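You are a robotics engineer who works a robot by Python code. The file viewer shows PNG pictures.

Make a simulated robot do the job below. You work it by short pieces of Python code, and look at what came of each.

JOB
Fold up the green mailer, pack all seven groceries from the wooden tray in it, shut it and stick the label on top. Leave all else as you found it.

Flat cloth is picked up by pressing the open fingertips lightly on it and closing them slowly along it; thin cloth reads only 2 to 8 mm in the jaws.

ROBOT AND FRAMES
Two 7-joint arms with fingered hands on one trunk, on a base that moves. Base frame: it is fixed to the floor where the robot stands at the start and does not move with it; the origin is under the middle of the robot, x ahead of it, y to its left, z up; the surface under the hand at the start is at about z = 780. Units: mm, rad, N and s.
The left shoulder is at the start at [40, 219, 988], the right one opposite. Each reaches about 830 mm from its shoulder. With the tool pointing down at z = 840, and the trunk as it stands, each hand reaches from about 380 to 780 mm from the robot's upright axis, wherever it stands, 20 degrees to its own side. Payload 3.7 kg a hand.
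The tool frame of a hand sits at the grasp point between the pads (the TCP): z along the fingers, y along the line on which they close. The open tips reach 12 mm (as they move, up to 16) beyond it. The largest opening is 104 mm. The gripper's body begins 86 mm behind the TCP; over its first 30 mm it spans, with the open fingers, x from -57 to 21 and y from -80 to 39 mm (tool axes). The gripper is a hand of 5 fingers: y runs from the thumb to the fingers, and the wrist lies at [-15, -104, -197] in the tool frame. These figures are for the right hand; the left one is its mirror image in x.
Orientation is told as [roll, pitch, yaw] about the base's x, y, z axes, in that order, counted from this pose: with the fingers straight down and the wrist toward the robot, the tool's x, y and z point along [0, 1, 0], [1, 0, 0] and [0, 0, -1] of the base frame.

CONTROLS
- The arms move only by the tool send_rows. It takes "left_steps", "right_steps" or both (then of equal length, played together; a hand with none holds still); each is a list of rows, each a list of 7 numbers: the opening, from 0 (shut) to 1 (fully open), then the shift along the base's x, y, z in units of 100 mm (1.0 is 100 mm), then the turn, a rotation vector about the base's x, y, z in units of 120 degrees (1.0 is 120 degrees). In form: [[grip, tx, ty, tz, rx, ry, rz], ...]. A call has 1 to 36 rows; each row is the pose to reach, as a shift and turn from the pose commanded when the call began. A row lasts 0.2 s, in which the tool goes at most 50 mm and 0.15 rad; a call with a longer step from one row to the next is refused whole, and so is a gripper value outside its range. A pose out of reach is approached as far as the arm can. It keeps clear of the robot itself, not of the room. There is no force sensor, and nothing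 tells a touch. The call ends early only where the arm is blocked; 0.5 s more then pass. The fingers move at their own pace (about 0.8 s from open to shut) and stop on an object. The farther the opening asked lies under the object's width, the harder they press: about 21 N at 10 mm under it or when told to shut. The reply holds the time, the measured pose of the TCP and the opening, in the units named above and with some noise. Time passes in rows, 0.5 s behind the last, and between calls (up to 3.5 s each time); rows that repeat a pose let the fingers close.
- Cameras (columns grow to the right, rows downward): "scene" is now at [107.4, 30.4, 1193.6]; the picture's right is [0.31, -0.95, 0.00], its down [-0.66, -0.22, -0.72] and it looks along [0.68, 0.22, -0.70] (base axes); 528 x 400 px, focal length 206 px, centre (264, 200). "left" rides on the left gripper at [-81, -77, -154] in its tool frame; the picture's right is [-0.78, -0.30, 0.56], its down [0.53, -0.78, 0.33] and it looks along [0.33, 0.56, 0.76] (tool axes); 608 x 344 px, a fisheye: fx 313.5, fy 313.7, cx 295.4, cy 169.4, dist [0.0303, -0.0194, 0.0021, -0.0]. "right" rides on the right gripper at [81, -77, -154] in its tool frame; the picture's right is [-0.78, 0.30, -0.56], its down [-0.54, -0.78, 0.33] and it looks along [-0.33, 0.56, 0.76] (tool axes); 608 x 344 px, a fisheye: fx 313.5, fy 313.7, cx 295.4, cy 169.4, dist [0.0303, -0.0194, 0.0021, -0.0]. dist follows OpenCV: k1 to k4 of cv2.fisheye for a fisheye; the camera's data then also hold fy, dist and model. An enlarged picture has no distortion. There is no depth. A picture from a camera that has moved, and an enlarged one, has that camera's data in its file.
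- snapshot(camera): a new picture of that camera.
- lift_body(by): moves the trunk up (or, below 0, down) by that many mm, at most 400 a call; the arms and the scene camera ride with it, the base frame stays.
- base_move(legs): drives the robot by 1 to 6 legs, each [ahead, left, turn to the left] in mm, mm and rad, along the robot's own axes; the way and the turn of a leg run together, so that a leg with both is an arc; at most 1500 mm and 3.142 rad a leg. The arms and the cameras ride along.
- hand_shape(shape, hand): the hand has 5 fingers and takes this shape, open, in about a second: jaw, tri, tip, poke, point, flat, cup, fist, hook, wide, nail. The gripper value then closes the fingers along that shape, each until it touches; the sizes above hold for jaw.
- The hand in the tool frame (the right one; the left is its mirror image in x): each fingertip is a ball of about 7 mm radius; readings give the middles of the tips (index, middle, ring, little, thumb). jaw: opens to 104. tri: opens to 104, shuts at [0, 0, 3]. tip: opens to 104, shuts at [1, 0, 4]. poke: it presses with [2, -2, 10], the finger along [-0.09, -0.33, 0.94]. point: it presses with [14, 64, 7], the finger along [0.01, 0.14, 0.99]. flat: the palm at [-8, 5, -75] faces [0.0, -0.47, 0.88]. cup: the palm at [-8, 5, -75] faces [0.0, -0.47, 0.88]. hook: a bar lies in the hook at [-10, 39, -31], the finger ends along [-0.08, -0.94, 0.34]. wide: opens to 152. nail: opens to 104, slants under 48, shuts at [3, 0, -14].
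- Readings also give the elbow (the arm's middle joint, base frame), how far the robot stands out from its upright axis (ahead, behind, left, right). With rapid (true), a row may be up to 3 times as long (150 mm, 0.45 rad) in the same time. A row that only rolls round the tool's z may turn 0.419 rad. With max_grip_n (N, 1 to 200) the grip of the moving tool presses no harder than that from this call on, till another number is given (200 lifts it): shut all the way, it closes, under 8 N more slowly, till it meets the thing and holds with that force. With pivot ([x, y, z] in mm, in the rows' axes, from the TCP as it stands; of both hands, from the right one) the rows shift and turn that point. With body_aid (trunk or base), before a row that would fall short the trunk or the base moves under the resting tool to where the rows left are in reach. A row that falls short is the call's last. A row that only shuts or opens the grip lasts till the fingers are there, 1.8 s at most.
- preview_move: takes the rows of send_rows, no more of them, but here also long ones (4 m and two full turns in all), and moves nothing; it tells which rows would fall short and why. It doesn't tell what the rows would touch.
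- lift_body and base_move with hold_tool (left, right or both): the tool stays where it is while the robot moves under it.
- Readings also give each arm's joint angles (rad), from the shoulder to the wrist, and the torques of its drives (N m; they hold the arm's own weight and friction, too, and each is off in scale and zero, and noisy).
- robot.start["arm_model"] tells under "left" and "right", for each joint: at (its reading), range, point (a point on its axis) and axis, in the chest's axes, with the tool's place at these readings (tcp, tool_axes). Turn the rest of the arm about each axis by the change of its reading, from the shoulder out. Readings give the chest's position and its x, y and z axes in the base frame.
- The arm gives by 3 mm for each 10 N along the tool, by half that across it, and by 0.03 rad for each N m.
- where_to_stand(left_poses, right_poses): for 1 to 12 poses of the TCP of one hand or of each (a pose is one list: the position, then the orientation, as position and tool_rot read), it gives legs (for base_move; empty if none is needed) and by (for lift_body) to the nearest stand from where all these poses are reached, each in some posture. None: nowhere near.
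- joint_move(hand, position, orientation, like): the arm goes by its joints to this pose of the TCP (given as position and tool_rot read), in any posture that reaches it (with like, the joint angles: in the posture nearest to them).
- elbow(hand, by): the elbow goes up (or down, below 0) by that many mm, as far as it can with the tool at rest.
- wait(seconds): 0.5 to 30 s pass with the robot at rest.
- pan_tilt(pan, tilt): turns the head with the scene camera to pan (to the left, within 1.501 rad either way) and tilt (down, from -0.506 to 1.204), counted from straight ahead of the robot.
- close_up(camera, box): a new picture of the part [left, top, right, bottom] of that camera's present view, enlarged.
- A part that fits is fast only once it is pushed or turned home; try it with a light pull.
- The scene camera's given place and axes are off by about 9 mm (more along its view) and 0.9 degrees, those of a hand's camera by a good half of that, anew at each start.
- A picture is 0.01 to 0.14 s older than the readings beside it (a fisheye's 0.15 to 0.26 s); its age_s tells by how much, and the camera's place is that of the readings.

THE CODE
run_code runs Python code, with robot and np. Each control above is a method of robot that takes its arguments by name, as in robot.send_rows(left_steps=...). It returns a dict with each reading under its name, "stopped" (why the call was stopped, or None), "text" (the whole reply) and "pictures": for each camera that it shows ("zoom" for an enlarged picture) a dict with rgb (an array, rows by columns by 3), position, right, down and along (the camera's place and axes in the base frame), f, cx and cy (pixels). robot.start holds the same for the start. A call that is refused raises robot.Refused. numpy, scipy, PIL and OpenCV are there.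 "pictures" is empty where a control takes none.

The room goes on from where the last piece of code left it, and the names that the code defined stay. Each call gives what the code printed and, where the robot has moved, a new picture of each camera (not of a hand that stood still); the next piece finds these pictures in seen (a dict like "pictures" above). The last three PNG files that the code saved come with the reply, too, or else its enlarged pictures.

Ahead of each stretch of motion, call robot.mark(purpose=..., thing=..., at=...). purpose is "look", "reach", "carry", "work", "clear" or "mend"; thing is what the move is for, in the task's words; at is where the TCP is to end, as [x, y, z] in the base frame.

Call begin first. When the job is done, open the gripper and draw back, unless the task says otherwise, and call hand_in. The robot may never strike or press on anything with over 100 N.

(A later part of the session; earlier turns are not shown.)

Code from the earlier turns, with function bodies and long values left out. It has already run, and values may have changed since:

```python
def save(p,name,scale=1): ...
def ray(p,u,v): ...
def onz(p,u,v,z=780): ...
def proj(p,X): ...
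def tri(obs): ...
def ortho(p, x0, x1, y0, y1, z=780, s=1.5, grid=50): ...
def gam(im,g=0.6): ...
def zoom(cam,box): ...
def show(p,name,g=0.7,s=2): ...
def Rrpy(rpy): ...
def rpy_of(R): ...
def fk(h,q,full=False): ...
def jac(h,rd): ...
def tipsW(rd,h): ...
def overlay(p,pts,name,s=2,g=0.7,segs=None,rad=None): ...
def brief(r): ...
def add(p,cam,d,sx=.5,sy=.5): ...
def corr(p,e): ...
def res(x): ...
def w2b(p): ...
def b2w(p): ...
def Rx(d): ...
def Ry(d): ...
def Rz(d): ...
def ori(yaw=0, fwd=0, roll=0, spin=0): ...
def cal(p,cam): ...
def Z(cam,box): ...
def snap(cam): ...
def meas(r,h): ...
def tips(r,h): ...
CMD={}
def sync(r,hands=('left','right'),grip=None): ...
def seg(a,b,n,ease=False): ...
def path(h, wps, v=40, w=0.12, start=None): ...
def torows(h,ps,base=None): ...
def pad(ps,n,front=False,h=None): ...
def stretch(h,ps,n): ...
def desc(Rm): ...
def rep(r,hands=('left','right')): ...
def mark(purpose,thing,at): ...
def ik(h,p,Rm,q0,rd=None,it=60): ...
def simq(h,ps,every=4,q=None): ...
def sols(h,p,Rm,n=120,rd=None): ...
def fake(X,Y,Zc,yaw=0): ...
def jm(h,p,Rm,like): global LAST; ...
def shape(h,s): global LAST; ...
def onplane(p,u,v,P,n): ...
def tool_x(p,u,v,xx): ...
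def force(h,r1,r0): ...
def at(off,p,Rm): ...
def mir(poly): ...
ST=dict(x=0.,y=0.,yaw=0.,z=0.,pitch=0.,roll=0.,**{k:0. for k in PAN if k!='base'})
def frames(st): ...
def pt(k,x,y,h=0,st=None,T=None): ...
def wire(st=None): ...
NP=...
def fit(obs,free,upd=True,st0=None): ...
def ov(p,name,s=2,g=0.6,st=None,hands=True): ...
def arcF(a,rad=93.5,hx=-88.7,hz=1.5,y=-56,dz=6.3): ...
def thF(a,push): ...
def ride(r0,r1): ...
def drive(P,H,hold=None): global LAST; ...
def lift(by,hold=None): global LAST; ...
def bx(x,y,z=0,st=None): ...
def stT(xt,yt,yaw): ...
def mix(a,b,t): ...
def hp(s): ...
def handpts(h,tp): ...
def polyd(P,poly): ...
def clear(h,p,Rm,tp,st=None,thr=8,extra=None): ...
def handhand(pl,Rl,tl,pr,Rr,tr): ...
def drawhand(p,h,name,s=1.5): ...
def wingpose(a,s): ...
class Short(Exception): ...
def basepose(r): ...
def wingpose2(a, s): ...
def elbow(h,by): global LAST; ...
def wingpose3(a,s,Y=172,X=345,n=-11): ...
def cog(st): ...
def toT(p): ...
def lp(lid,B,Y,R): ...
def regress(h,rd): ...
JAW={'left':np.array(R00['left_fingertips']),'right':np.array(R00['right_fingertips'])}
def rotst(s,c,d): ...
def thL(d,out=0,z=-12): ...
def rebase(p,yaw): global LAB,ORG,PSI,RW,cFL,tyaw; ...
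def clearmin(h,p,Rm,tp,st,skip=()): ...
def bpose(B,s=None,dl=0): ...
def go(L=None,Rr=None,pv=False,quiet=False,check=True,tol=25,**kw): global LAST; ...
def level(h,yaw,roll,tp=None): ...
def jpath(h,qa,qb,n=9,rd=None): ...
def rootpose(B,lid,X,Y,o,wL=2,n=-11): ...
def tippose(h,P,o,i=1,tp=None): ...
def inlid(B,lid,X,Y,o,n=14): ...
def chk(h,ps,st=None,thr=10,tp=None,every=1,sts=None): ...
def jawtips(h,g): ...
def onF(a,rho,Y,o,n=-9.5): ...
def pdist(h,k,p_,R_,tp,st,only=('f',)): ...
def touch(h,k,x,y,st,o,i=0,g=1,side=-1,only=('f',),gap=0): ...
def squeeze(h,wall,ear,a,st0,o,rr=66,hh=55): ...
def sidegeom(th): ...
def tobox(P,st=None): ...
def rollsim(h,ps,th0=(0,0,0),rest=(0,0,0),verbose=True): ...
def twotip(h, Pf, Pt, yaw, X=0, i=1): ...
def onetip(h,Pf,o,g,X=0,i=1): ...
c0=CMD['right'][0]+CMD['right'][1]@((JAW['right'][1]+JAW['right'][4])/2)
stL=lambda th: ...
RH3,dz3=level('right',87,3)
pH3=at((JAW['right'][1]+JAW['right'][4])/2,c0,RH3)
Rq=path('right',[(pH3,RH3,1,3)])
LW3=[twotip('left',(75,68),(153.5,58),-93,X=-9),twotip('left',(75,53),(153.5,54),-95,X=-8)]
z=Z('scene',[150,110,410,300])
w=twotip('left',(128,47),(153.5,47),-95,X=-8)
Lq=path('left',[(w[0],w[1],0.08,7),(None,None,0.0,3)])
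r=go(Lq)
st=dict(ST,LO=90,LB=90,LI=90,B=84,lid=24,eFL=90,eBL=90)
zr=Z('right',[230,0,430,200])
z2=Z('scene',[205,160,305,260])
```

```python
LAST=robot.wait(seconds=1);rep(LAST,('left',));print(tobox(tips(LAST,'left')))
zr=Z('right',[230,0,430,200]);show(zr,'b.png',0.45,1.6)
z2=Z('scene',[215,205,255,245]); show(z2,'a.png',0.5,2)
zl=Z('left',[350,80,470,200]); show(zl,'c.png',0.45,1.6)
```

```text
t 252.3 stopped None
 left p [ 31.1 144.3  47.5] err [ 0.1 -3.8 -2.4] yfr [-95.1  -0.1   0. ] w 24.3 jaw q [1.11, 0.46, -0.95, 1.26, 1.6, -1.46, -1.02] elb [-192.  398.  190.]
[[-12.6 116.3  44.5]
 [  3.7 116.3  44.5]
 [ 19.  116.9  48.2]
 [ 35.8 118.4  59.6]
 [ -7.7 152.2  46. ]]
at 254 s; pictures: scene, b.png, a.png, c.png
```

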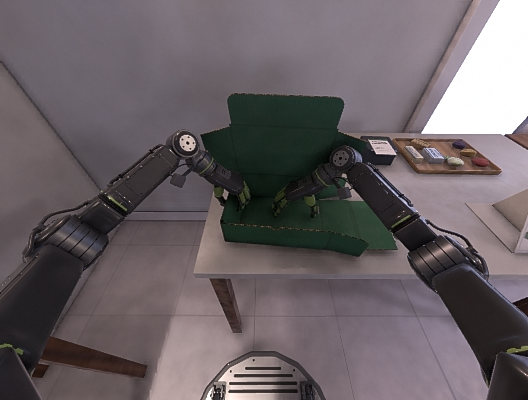

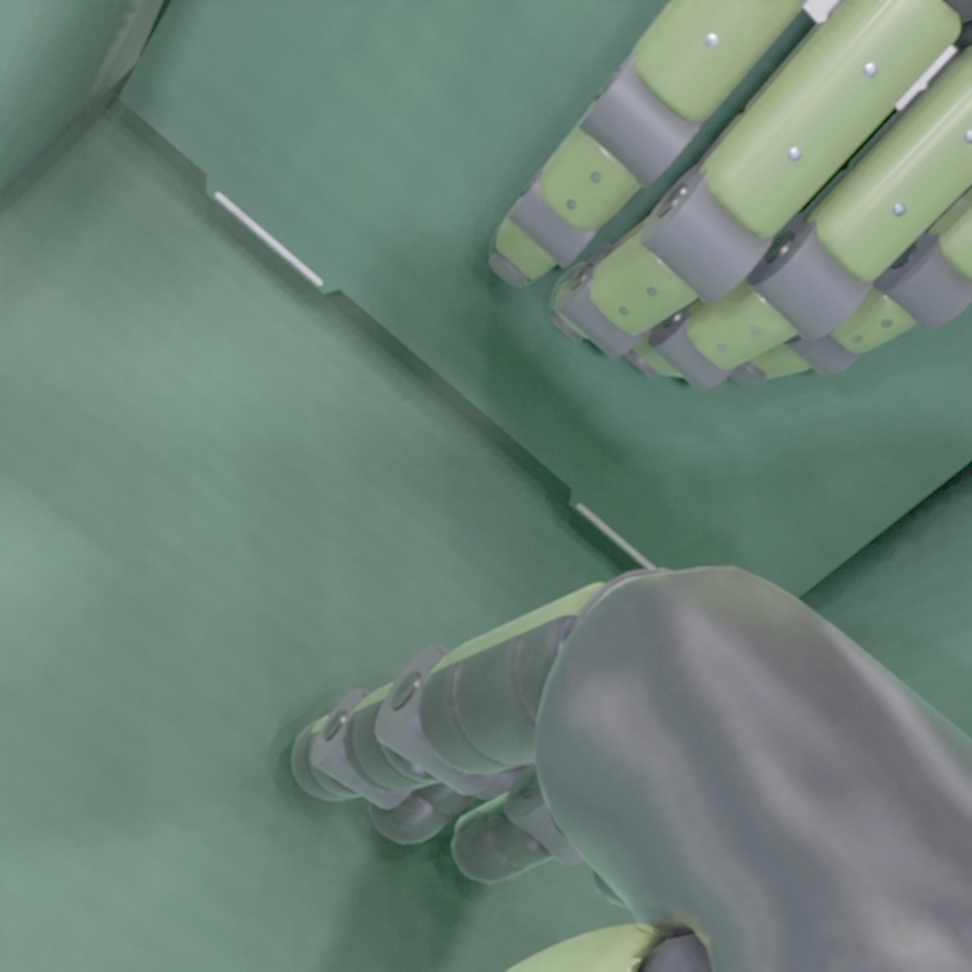

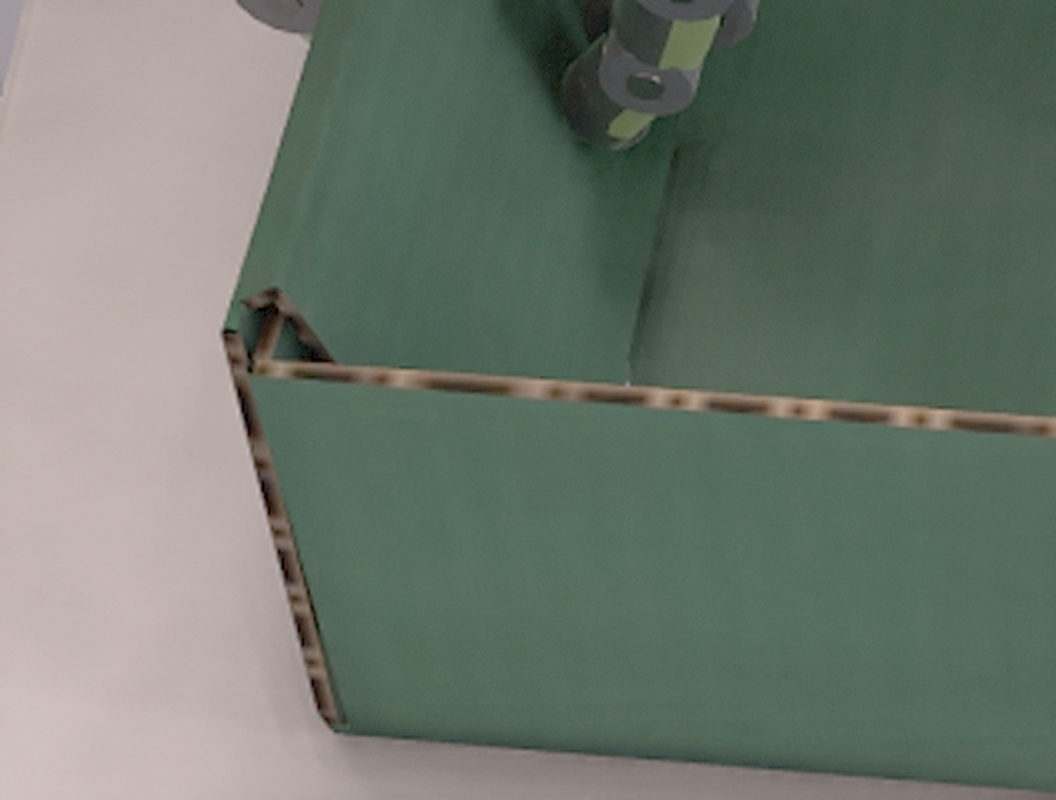

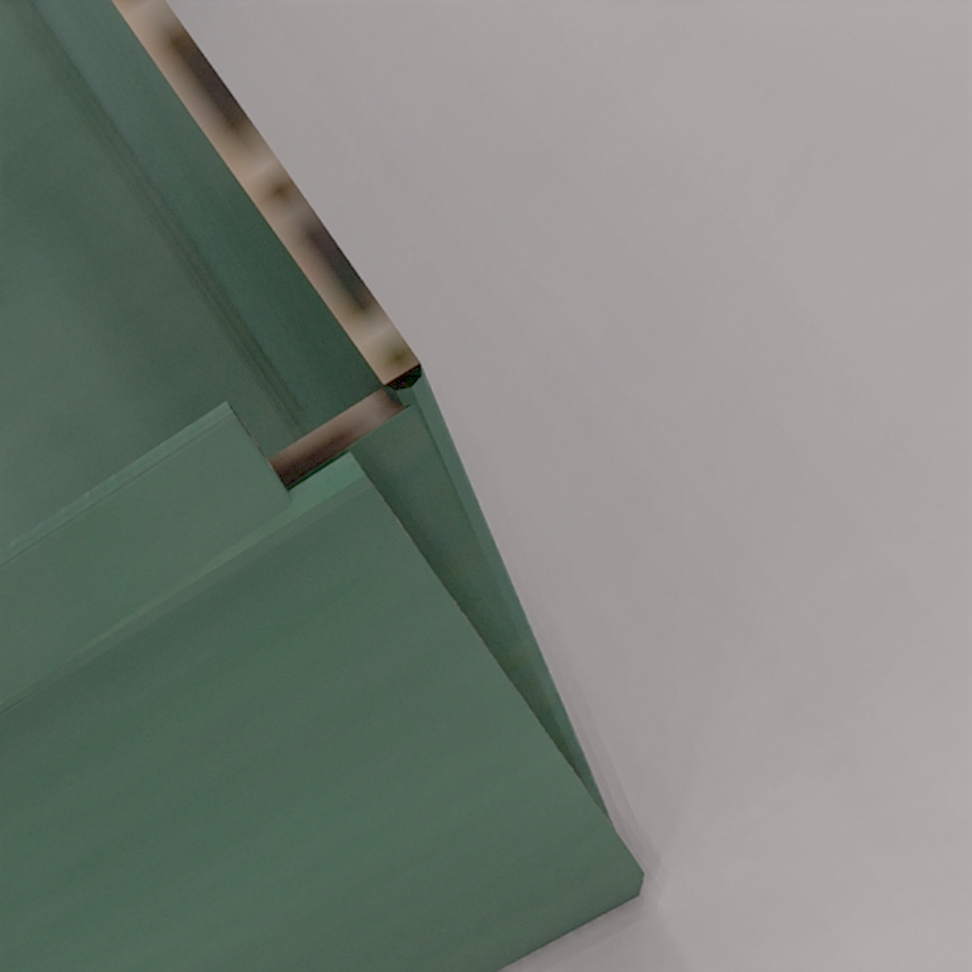

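```python
NP.update({'tLFn':('LI',-66,337),'tLFf':('LI',-37,337),'tLBn':('LI',37,337),'tLBf':('LI',66,337),'LIhf':('LI',-94,245),'LIhb':('LI',94,245),'tRFn':('RI',-66,-337),'tRFf':('RI',-37,-337),'tRBn':('RI',37,-337),'tRBf':('RI',66,-337)})
zr2=Z('right',[420,30,500,110]);show(zr2,'a.png',0.45,1.6)
zs=Z('scene',[215,165,255,205]); show(zs,'b.png',0.45,2)
for u,v in [(216,194),(323,285),(578,506)]:
    print([tobox(onz(zr,u/1.6,v/1.6,zz)).round(1) for zz in (3,5,8,11)])
print(tobox(tri([(z2,630/2,383/2),(zr,300/1.6,266/1.6)])[0] if isinstance(tri([(z2,630/2,383/2),(zr,300/1.6,266/1.6)]),tuple) else tri([(z2,630/2,383/2),(zr,300/1.6,266/1.6)])))
for nm,a,b in [('LI hinge front',(277,289),(228,403)),('LO top front',(226,333),(358,460)),('F top end',(252,368),(402,375))]:
    o=tri([(z2,a[0]/2,a[1]/2),(zl,b[0]/1.6,b[1]/1.6)]);print(nm,o if not isinstance(o,tuple) else tobox(o[0]),o[1] if isinstance(o,tuple) else tobox(o))
zr3=Z('right',[200,0,500,300]);ov(zr3,'c.png',1.6,0.5,st=dict(ST,LO=90,LB=60,LI=107,B=82))
```

```text
[array([-67.5, 121.5,   3. ]), array([-67.4, 118.3,   5. ]), array([-67.1, 113.6,   8. ]), array([-66.9, 108.9,  11. ])]
[array([-38.1, 121.3,   3. ]), array([-38.3, 118.2,   5. ]), array([-38.6, 113.5,   8. ]), array([-38.9, 108.8,  11. ])]
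[array([ 39.5, 119.7,   3. ]), array([ 38.4, 116.6,   5. ]), array([ 36.7, 111.9,   8. ]), array([ 35.1, 107.3,  11. ])]
[-43.6 110.9  11.1]
LI hinge front [-99.  140.9 100.4] [1.0, 1.0]
LO top front [-103.4  146.9   96.6] [0.7, 0.7]
F top end [-107.9  142.8   95.4] [0.9, 0.9]
at 257 s; pictures: a.png, b.png, c.png
```

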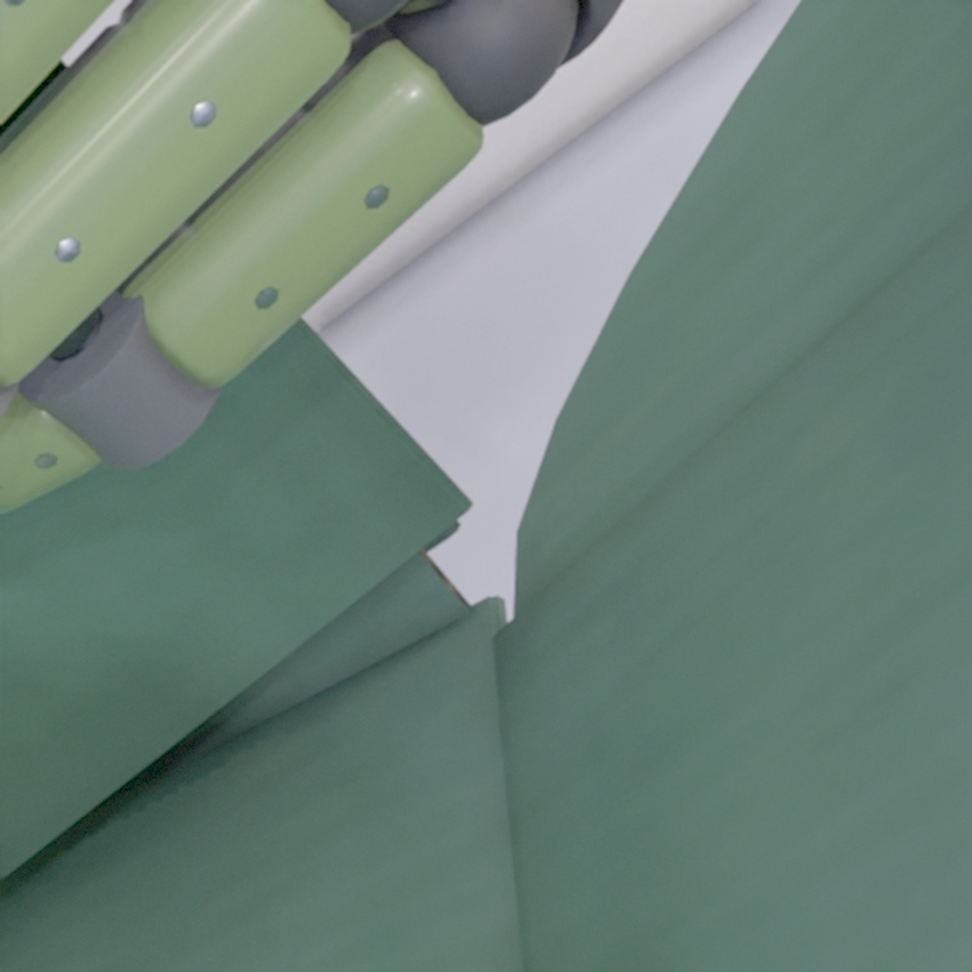

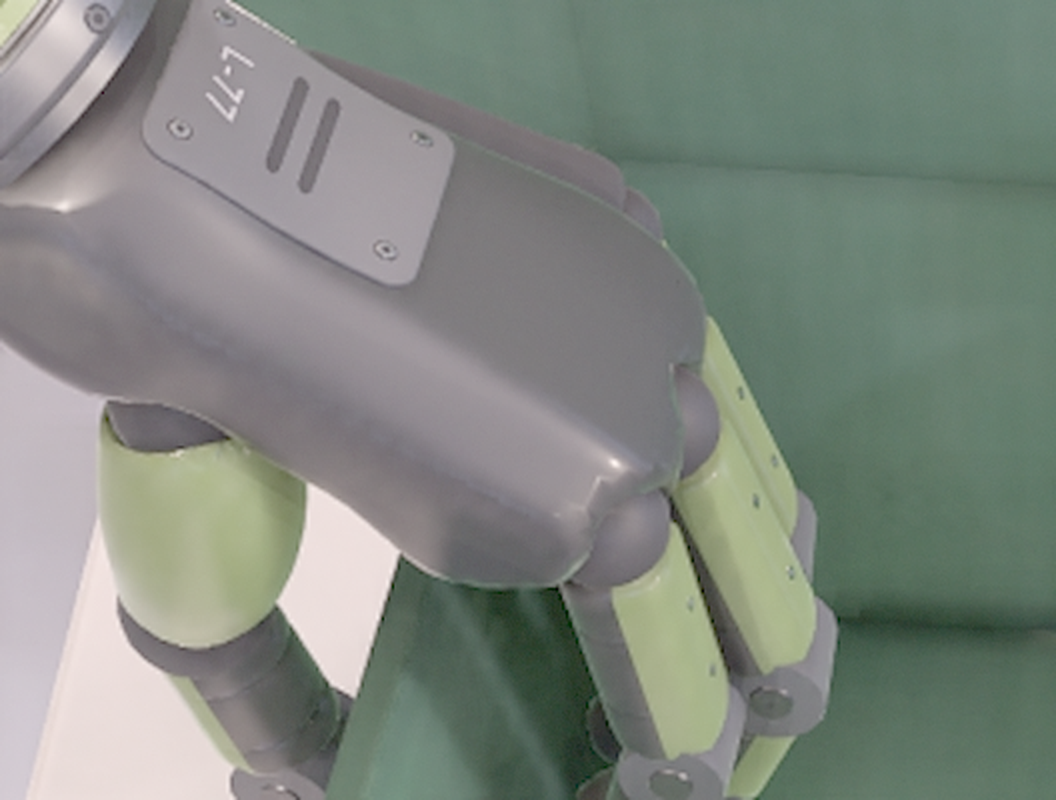

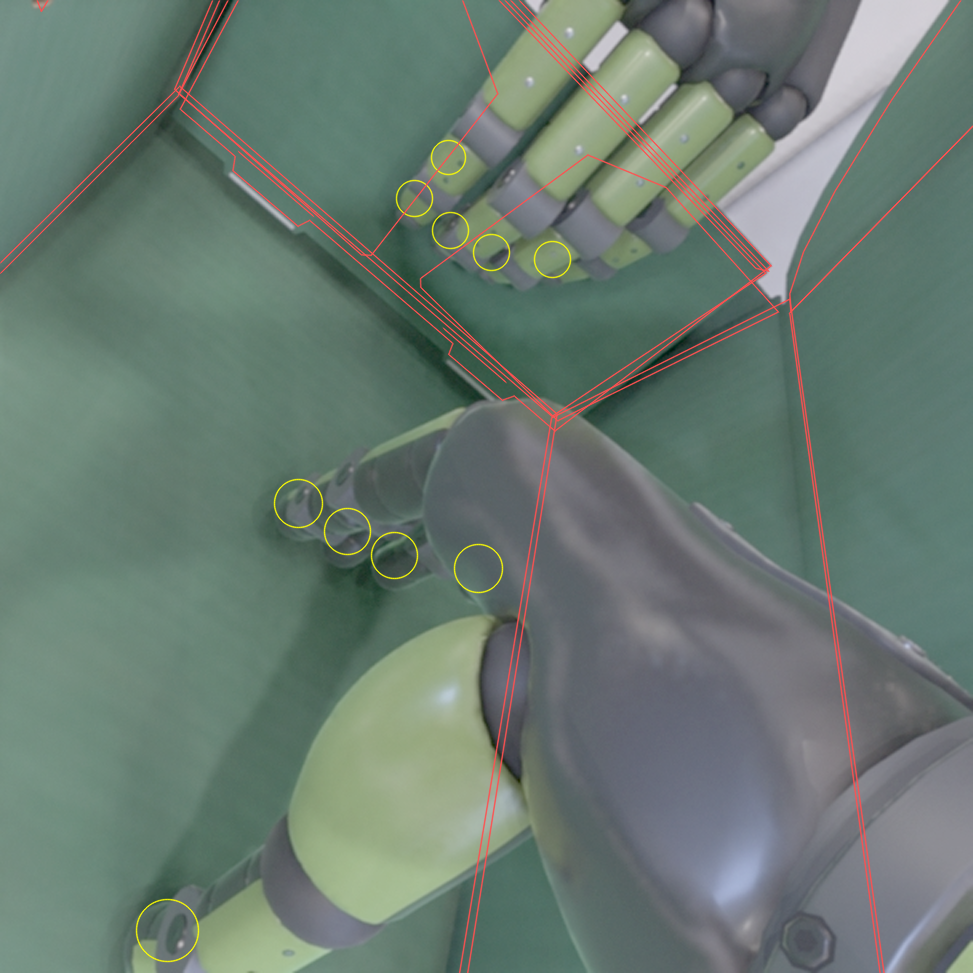

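```python
RH4,dz4=level('right',87,-10);pH4=at((JAW['right'][0]+JAW['right'][4])/2,pH3+RH3@((JAW['right'][0]+JAW['right'][4])/2)+[0,0,-1],RH4)
q,e,el=ik('right',pH4,RH4,LAST['right_joint angles']);print(clear('right',pH4+[2,3,12],RH4,JAW['right'],st=dict(ST,B=90,lid=30,LO=90,LB=70,LI=70),thr=15,extra=el))
w1=twotip('left',(84,53),(154,54),-95,X=-8);w2=twotip('left',(82,56),(154,56),-95,X=-34);print(w1[2],w2[2])
Lq=path('left',[(*w1,4),(w2[0],w2[1],w1[2],4)])
Rq=pad(path('right',[(pH4,RH4,1,5)]),8,front=True,h='right')
mark('mend','back wall of the mailer',Lq[-1][0])
r=go(Lq,Rq);print(tobox(tips(r,'left')))
st=dict(ST,LO=90,LB=55,LI=82,B=90,lid=30)
z=Z('scene',[150,110,410,300]); ov(z,'b.png',2,0.7,st=st)
zr=Z('right',[250,0,550,300]);ov(zr,'c.png',1.6,0.6,st=st)
```

```text
['base:f0_8=-1', 'base:f1_8=1', 'base:f2_8=8', 'base:th10=-1', 'lid:wrist=-0', 'lid:fore=-4', 'wR:wrist=-10', 'wR:fore=-14', 'flap:fore=12', 'table:th10=1']
0.5289180080249092 0.5480801905274025
t 258.8 stopped None
 left p [  2.5 129.1  58.6] err [-0.5  1.1 -0.1] yfr [-95.   -0.1   0.1] w 58.9 jaw q [1.1, 0.5, -0.97, 1.42, 1.6, -1.43, -0.9] elb [-197.  406.  190.]
 right p [ 30.1 -47.1  13. ] err [ 0.8  2.9 12.6] yfr [ 87.4   0.9 -10.5] w 94.2 jaw q [0.86, 0.51, -0.78, 1.5, 1.32, -1.3, -0.94] elb [-233. -312.  140.]
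[[-40.1  82.2  54.7]
 [-23.4  80.7  54.3]
 [ -7.6  84.   58. ]
 [  7.3  82.7  71.2]
 [-34.2 155.5  55.2]]
at 259 s; pictures: scene, right, left, b.png, c.png
```

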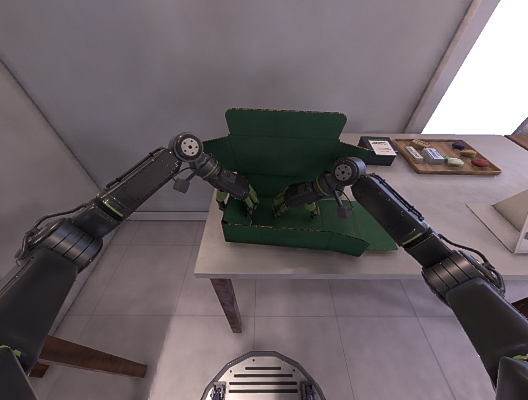

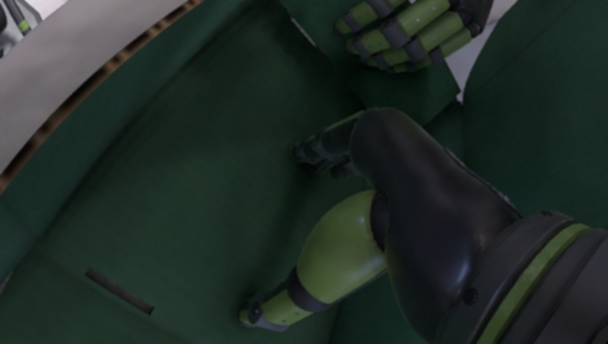

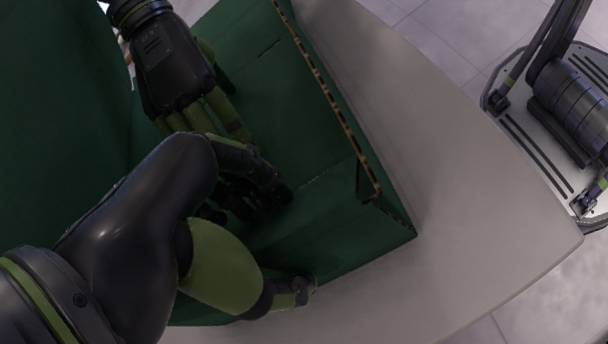

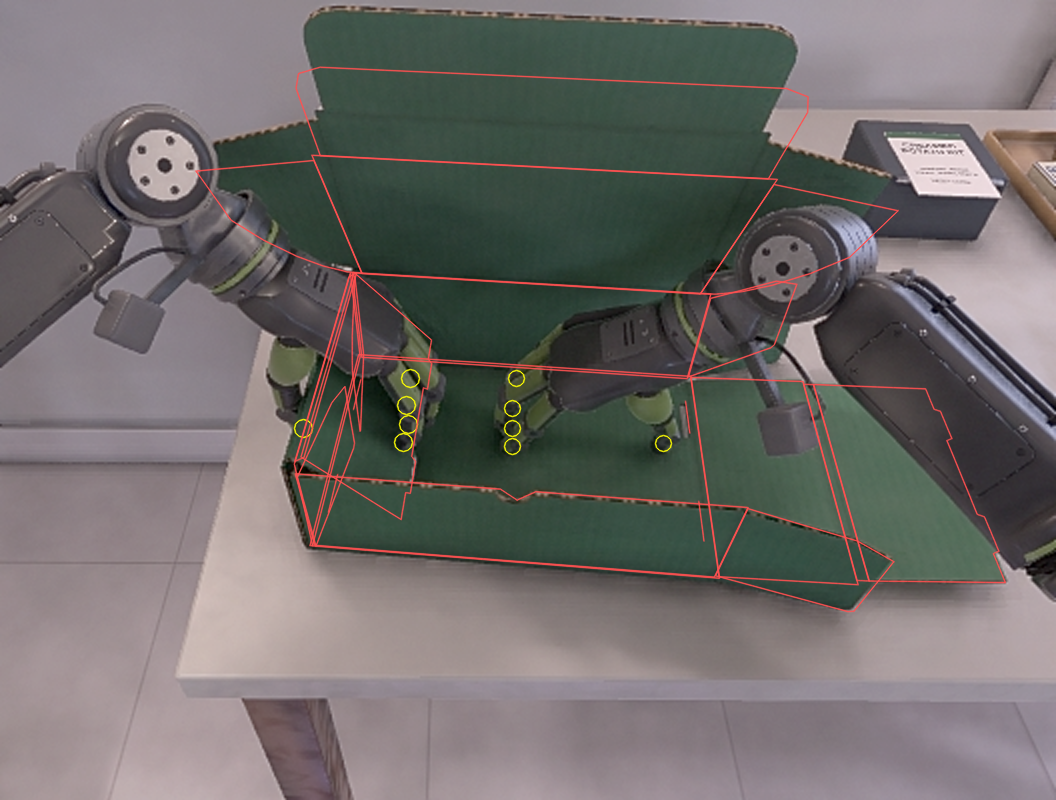

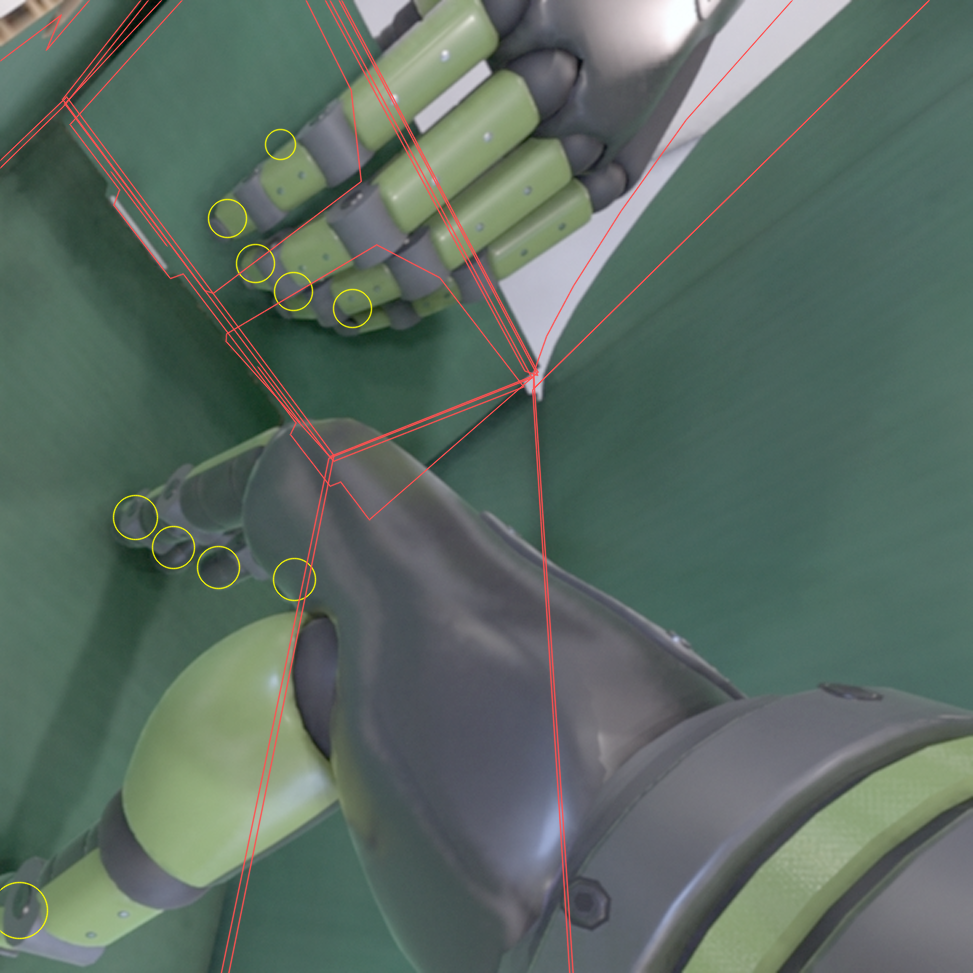

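```python
zr2=Z('right',[420,70,500,150]);show(zr2,'a.png',0.45,1.6)
ST.update(LO=89,LB=55,LI=82,B=86,lid=29)
fit([(z,2,{'flapL':(324,6),'flapR':(776,24),'lidLf':(318,111),'lidRf':(768,133),'wR2':(893,178),'eFR0':(850,608),'eFR1':(893,562),'FWr':(746,509),'FWl':(297,474),'FLc':(312,546),'sRBn':(686,437),'notchL':(499,489),'notchR':(535,491)}),(zr,1.6,{'lidLc':(541,401),'tLFn':(112,198),'tLFf':(166,268)})],['x','y','yaw','B','lid','F','LI'])
ov(zr2,'b.png',1.6,0.45)
```

```text
{'x': 25.8, 'y': 8.7, 'yaw': -5.1, 'B': 84.6, 'lid': 28.0, 'F': 86.2, 'LI': 88.9} res {'flapL': 1.1, 'flapR': 5.7, 'lidLf': 1.6, 'lidRf': 2.5, 'wR2': 3.3, 'eFR0': 2.7, 'eFR1': 0.7, 'FWr': 1.0, 'FWl': 2.5, 'FLc': 0.3, 'sRBn': 3.6, 'notchL': 0.3, 'notchR': 0.9, 'lidLc': 1.0, 'tLFn': 0.2, 'tLFf': 0.4}
at 261 s; pictures: a.png, b.png
```

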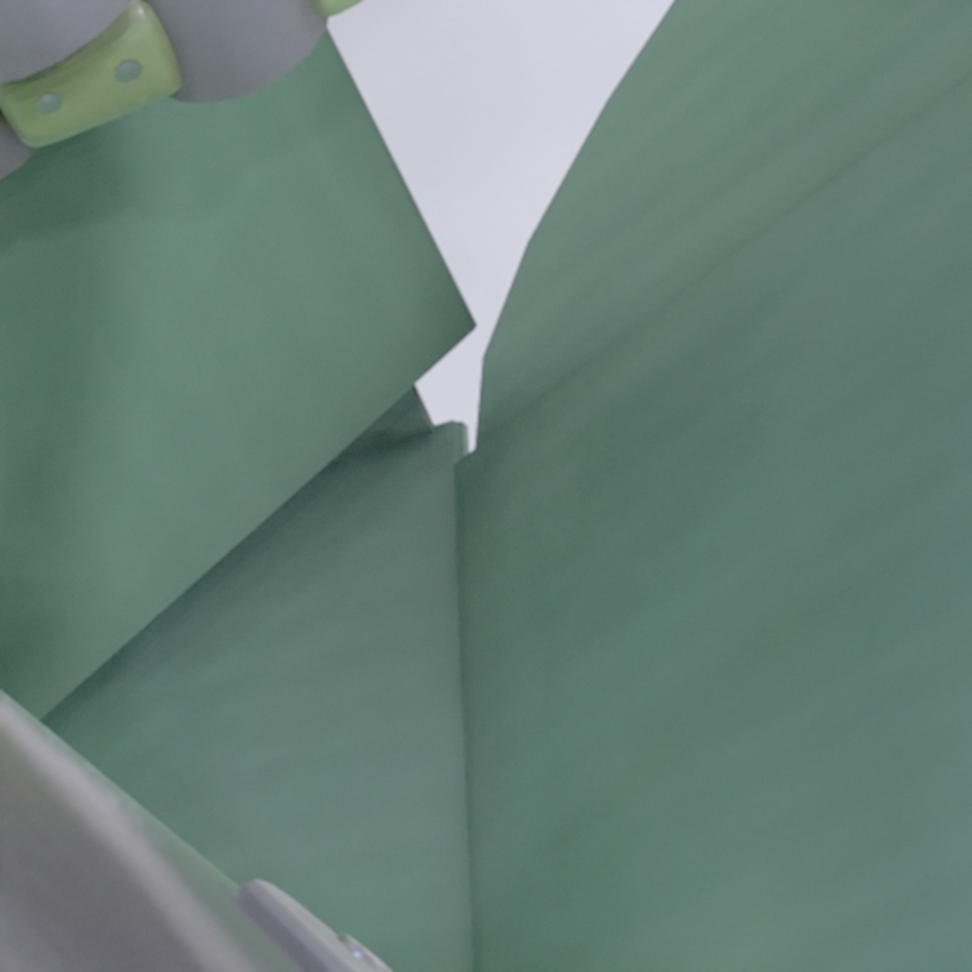

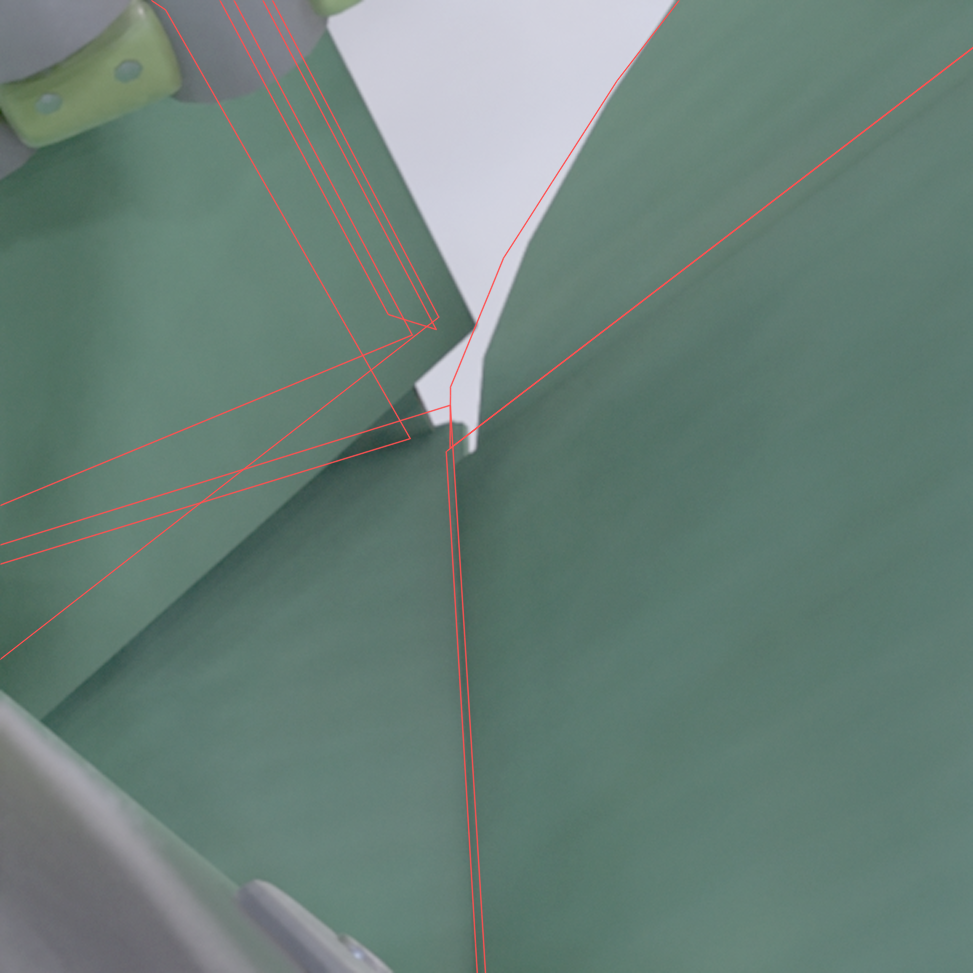

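```python
w1=twotip('left',(107,46),(153.5,46),-95,X=-25);w2=twotip('left',(128,38),(153.5,38),-95,X=-22)
Lq=path('left',[(*w1,6),(w2[0],w2[1],0.08,6),(None,None,0.0,2)])
mark('work','left inner wall of the mailer',Lq[-1][0])
r=go(Lq);print(tobox(tips(r,'left')))
st=dict(ST,LO=90,LB=90,LI=90,eFL=90,eBL=90)
zr=Z('right',[230,0,430,200]);ov(zr,'c.png',1.6,0.5,st=st)
z2=Z('scene',[215,205,255,245]); show(z2,'a.png',0.5,2)
zr2=Z('right',[420,70,500,150]);show(zr2,'b.png',0.45,1.6)
```

```text
t 264.8 stopped None
 left p [ 16.5 152.   44.9] err [0.1 1.6 4. ] yfr [-95.    0.1   0. ] w 16.8 jaw q [1.08, 0.51, -0.96, 1.34, 1.61, -1.44, -0.99] elb [-202.  411.  186.]
[[-28.2 130.4  41.6]
 [-11.1 128.2  43.1]
 [  5.4 125.3  46.2]
 [ 19.2 128.1  57. ]
 [-23.6 147.6  44.9]]
at 266 s; pictures: scene, left, c.png, a.png, b.png
```

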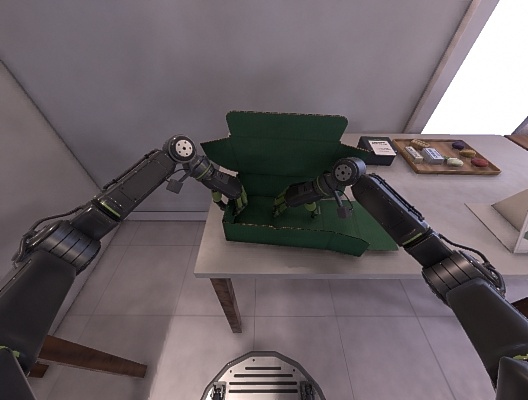

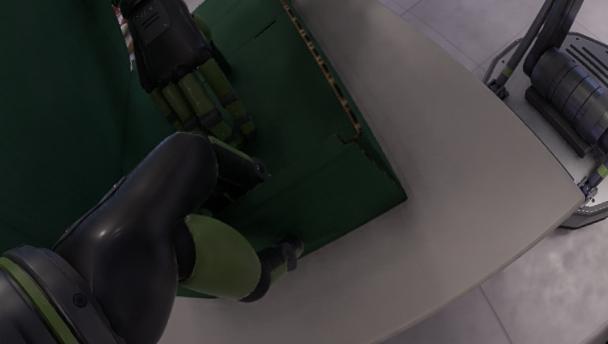

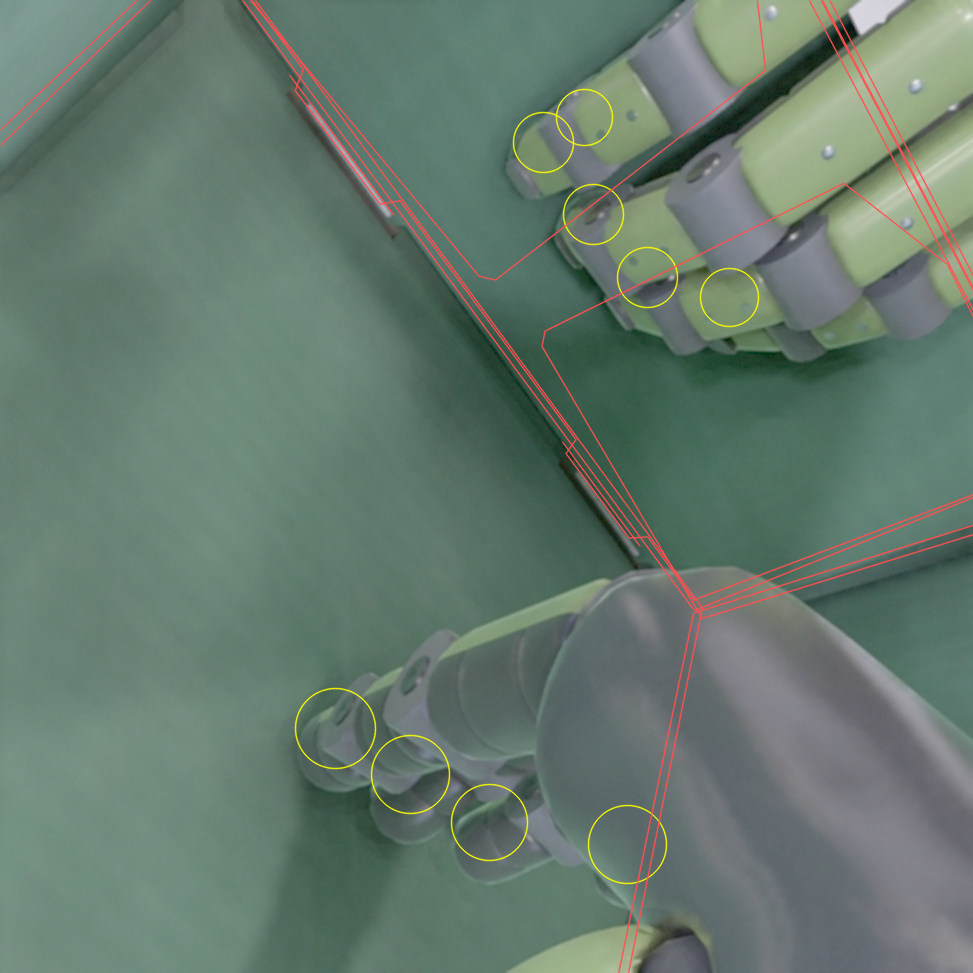

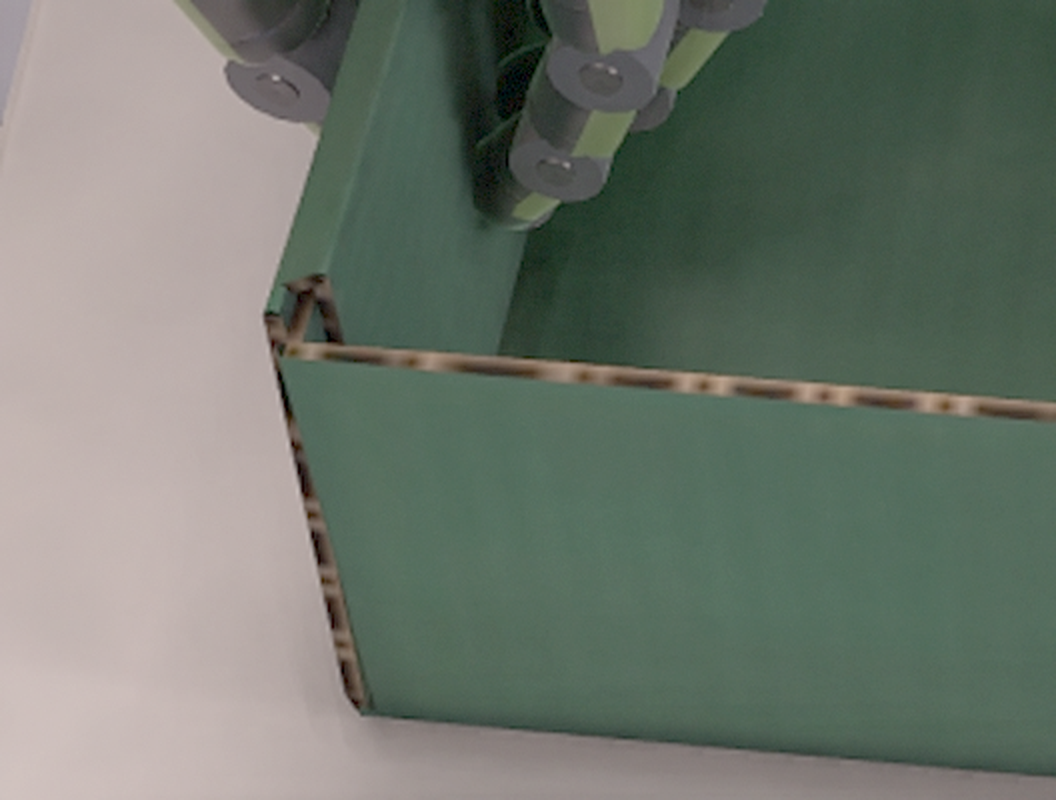

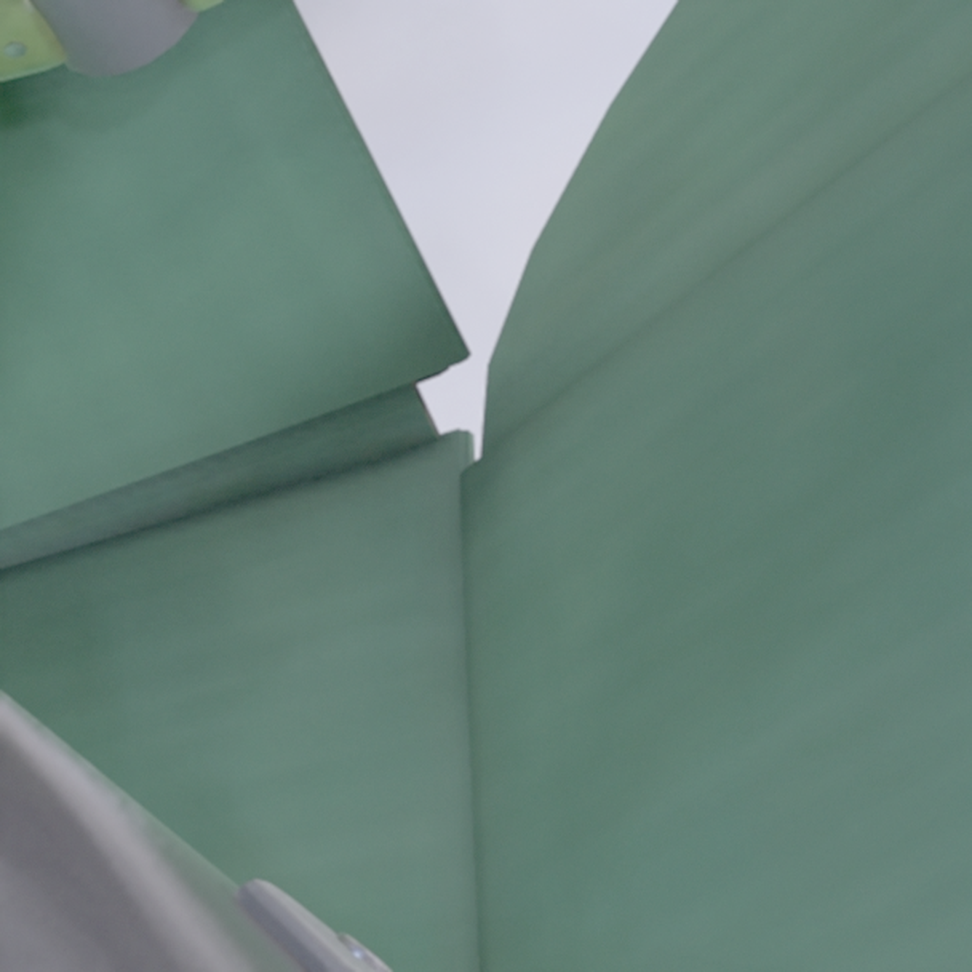

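```python
print([k for k in r.keys()]); print(r['text'][-600:])
Lq=path('left',[(CMD['left'][0]+[0,1,-14],None,0.0,4)])
mark('work','left inner wall of the mailer',Lq[-1][0])
r=go(Lq);print(tobox(tips(r,'left')))
zr=Z('right',[270,10,400,140]);show(zr,'c.png',0.45,1.6)
z2=Z('scene',[215,205,255,245]); show(z2,'a.png',0.5,2)
zr2=Z('right',[420,70,500,150]);show(zr2,'b.png',0.45,1.6)
```

```text
['stopped', 'text', 'time', 'left_position', 'left_tool_rot', 'left_grip_width', 'left_shape', 'left_fingertips', 'left_joint angles', 'left_joint torques', 'left_elbow', 'right_position', 'right_tool_rot', 'right_grip_width', 'right_shape', 'right_fingertips', 'right_joint angles', 'right_joint torques', 'right_elbow', "left joints allow a turn about the tool's z of", 'trunk travel left (down, up)', 'robot x, y, heading', 'stands out', 'chest position', 'chest axes', 'head pan, tilt', 'pictures']
10.5, 60.6, 3.0], [-26.6, 59.2, -0.7], [-42.9, 57.3, -19.0], [0.0, -59.2, 1.1]]
right_joint angles: [0.86, 0.515, -0.773, 1.497, 1.321, -1.297, -0.948]
right_joint torques: [6.47, 3.16, -0.56, 0.93, 0.18, -0.58, 0.1]
right_elbow: [200.3, 68.0, 919.7]
left joints allow a turn about the tool's z of: [1.92, -3.84]
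trunk travel left (down, up): [-327.0, 145.0]
robot x, y, heading: [6.5, 473.6, -0.186]
stands out: [590.0, 387.0, 439.0, 442.0]
chest position: [5.9, 474.2, 1088.5]
chest axes: [[0.9831, -0.1832, 0.0012], [0.1832, 0.9831, -0.0005], [-0.001, 0.0007, 1.0]]
head pan, tilt: [-0.002, 0.799]
t 267.6 stopped None
 left p [ 16.7 151.1  36.2] err [ 0.4 -0.3  9.3] yfr [-95.    0.3   0.3] w 15.2 jaw q [1.07, 0.51, -0.96, 1.33, 1.6, -1.42, -1.01] elb [-205.  410.  183.]
[[-27.2 130.7  32.7]
 [-11.  129.   35.3]
 [  5.1 128.4  37.3]
 [ 20.5 128.5  47.9]
 [-19.6 147.   36.3]]
at 269 s; pictures: scene, left, c.png, a.png, b.png
```

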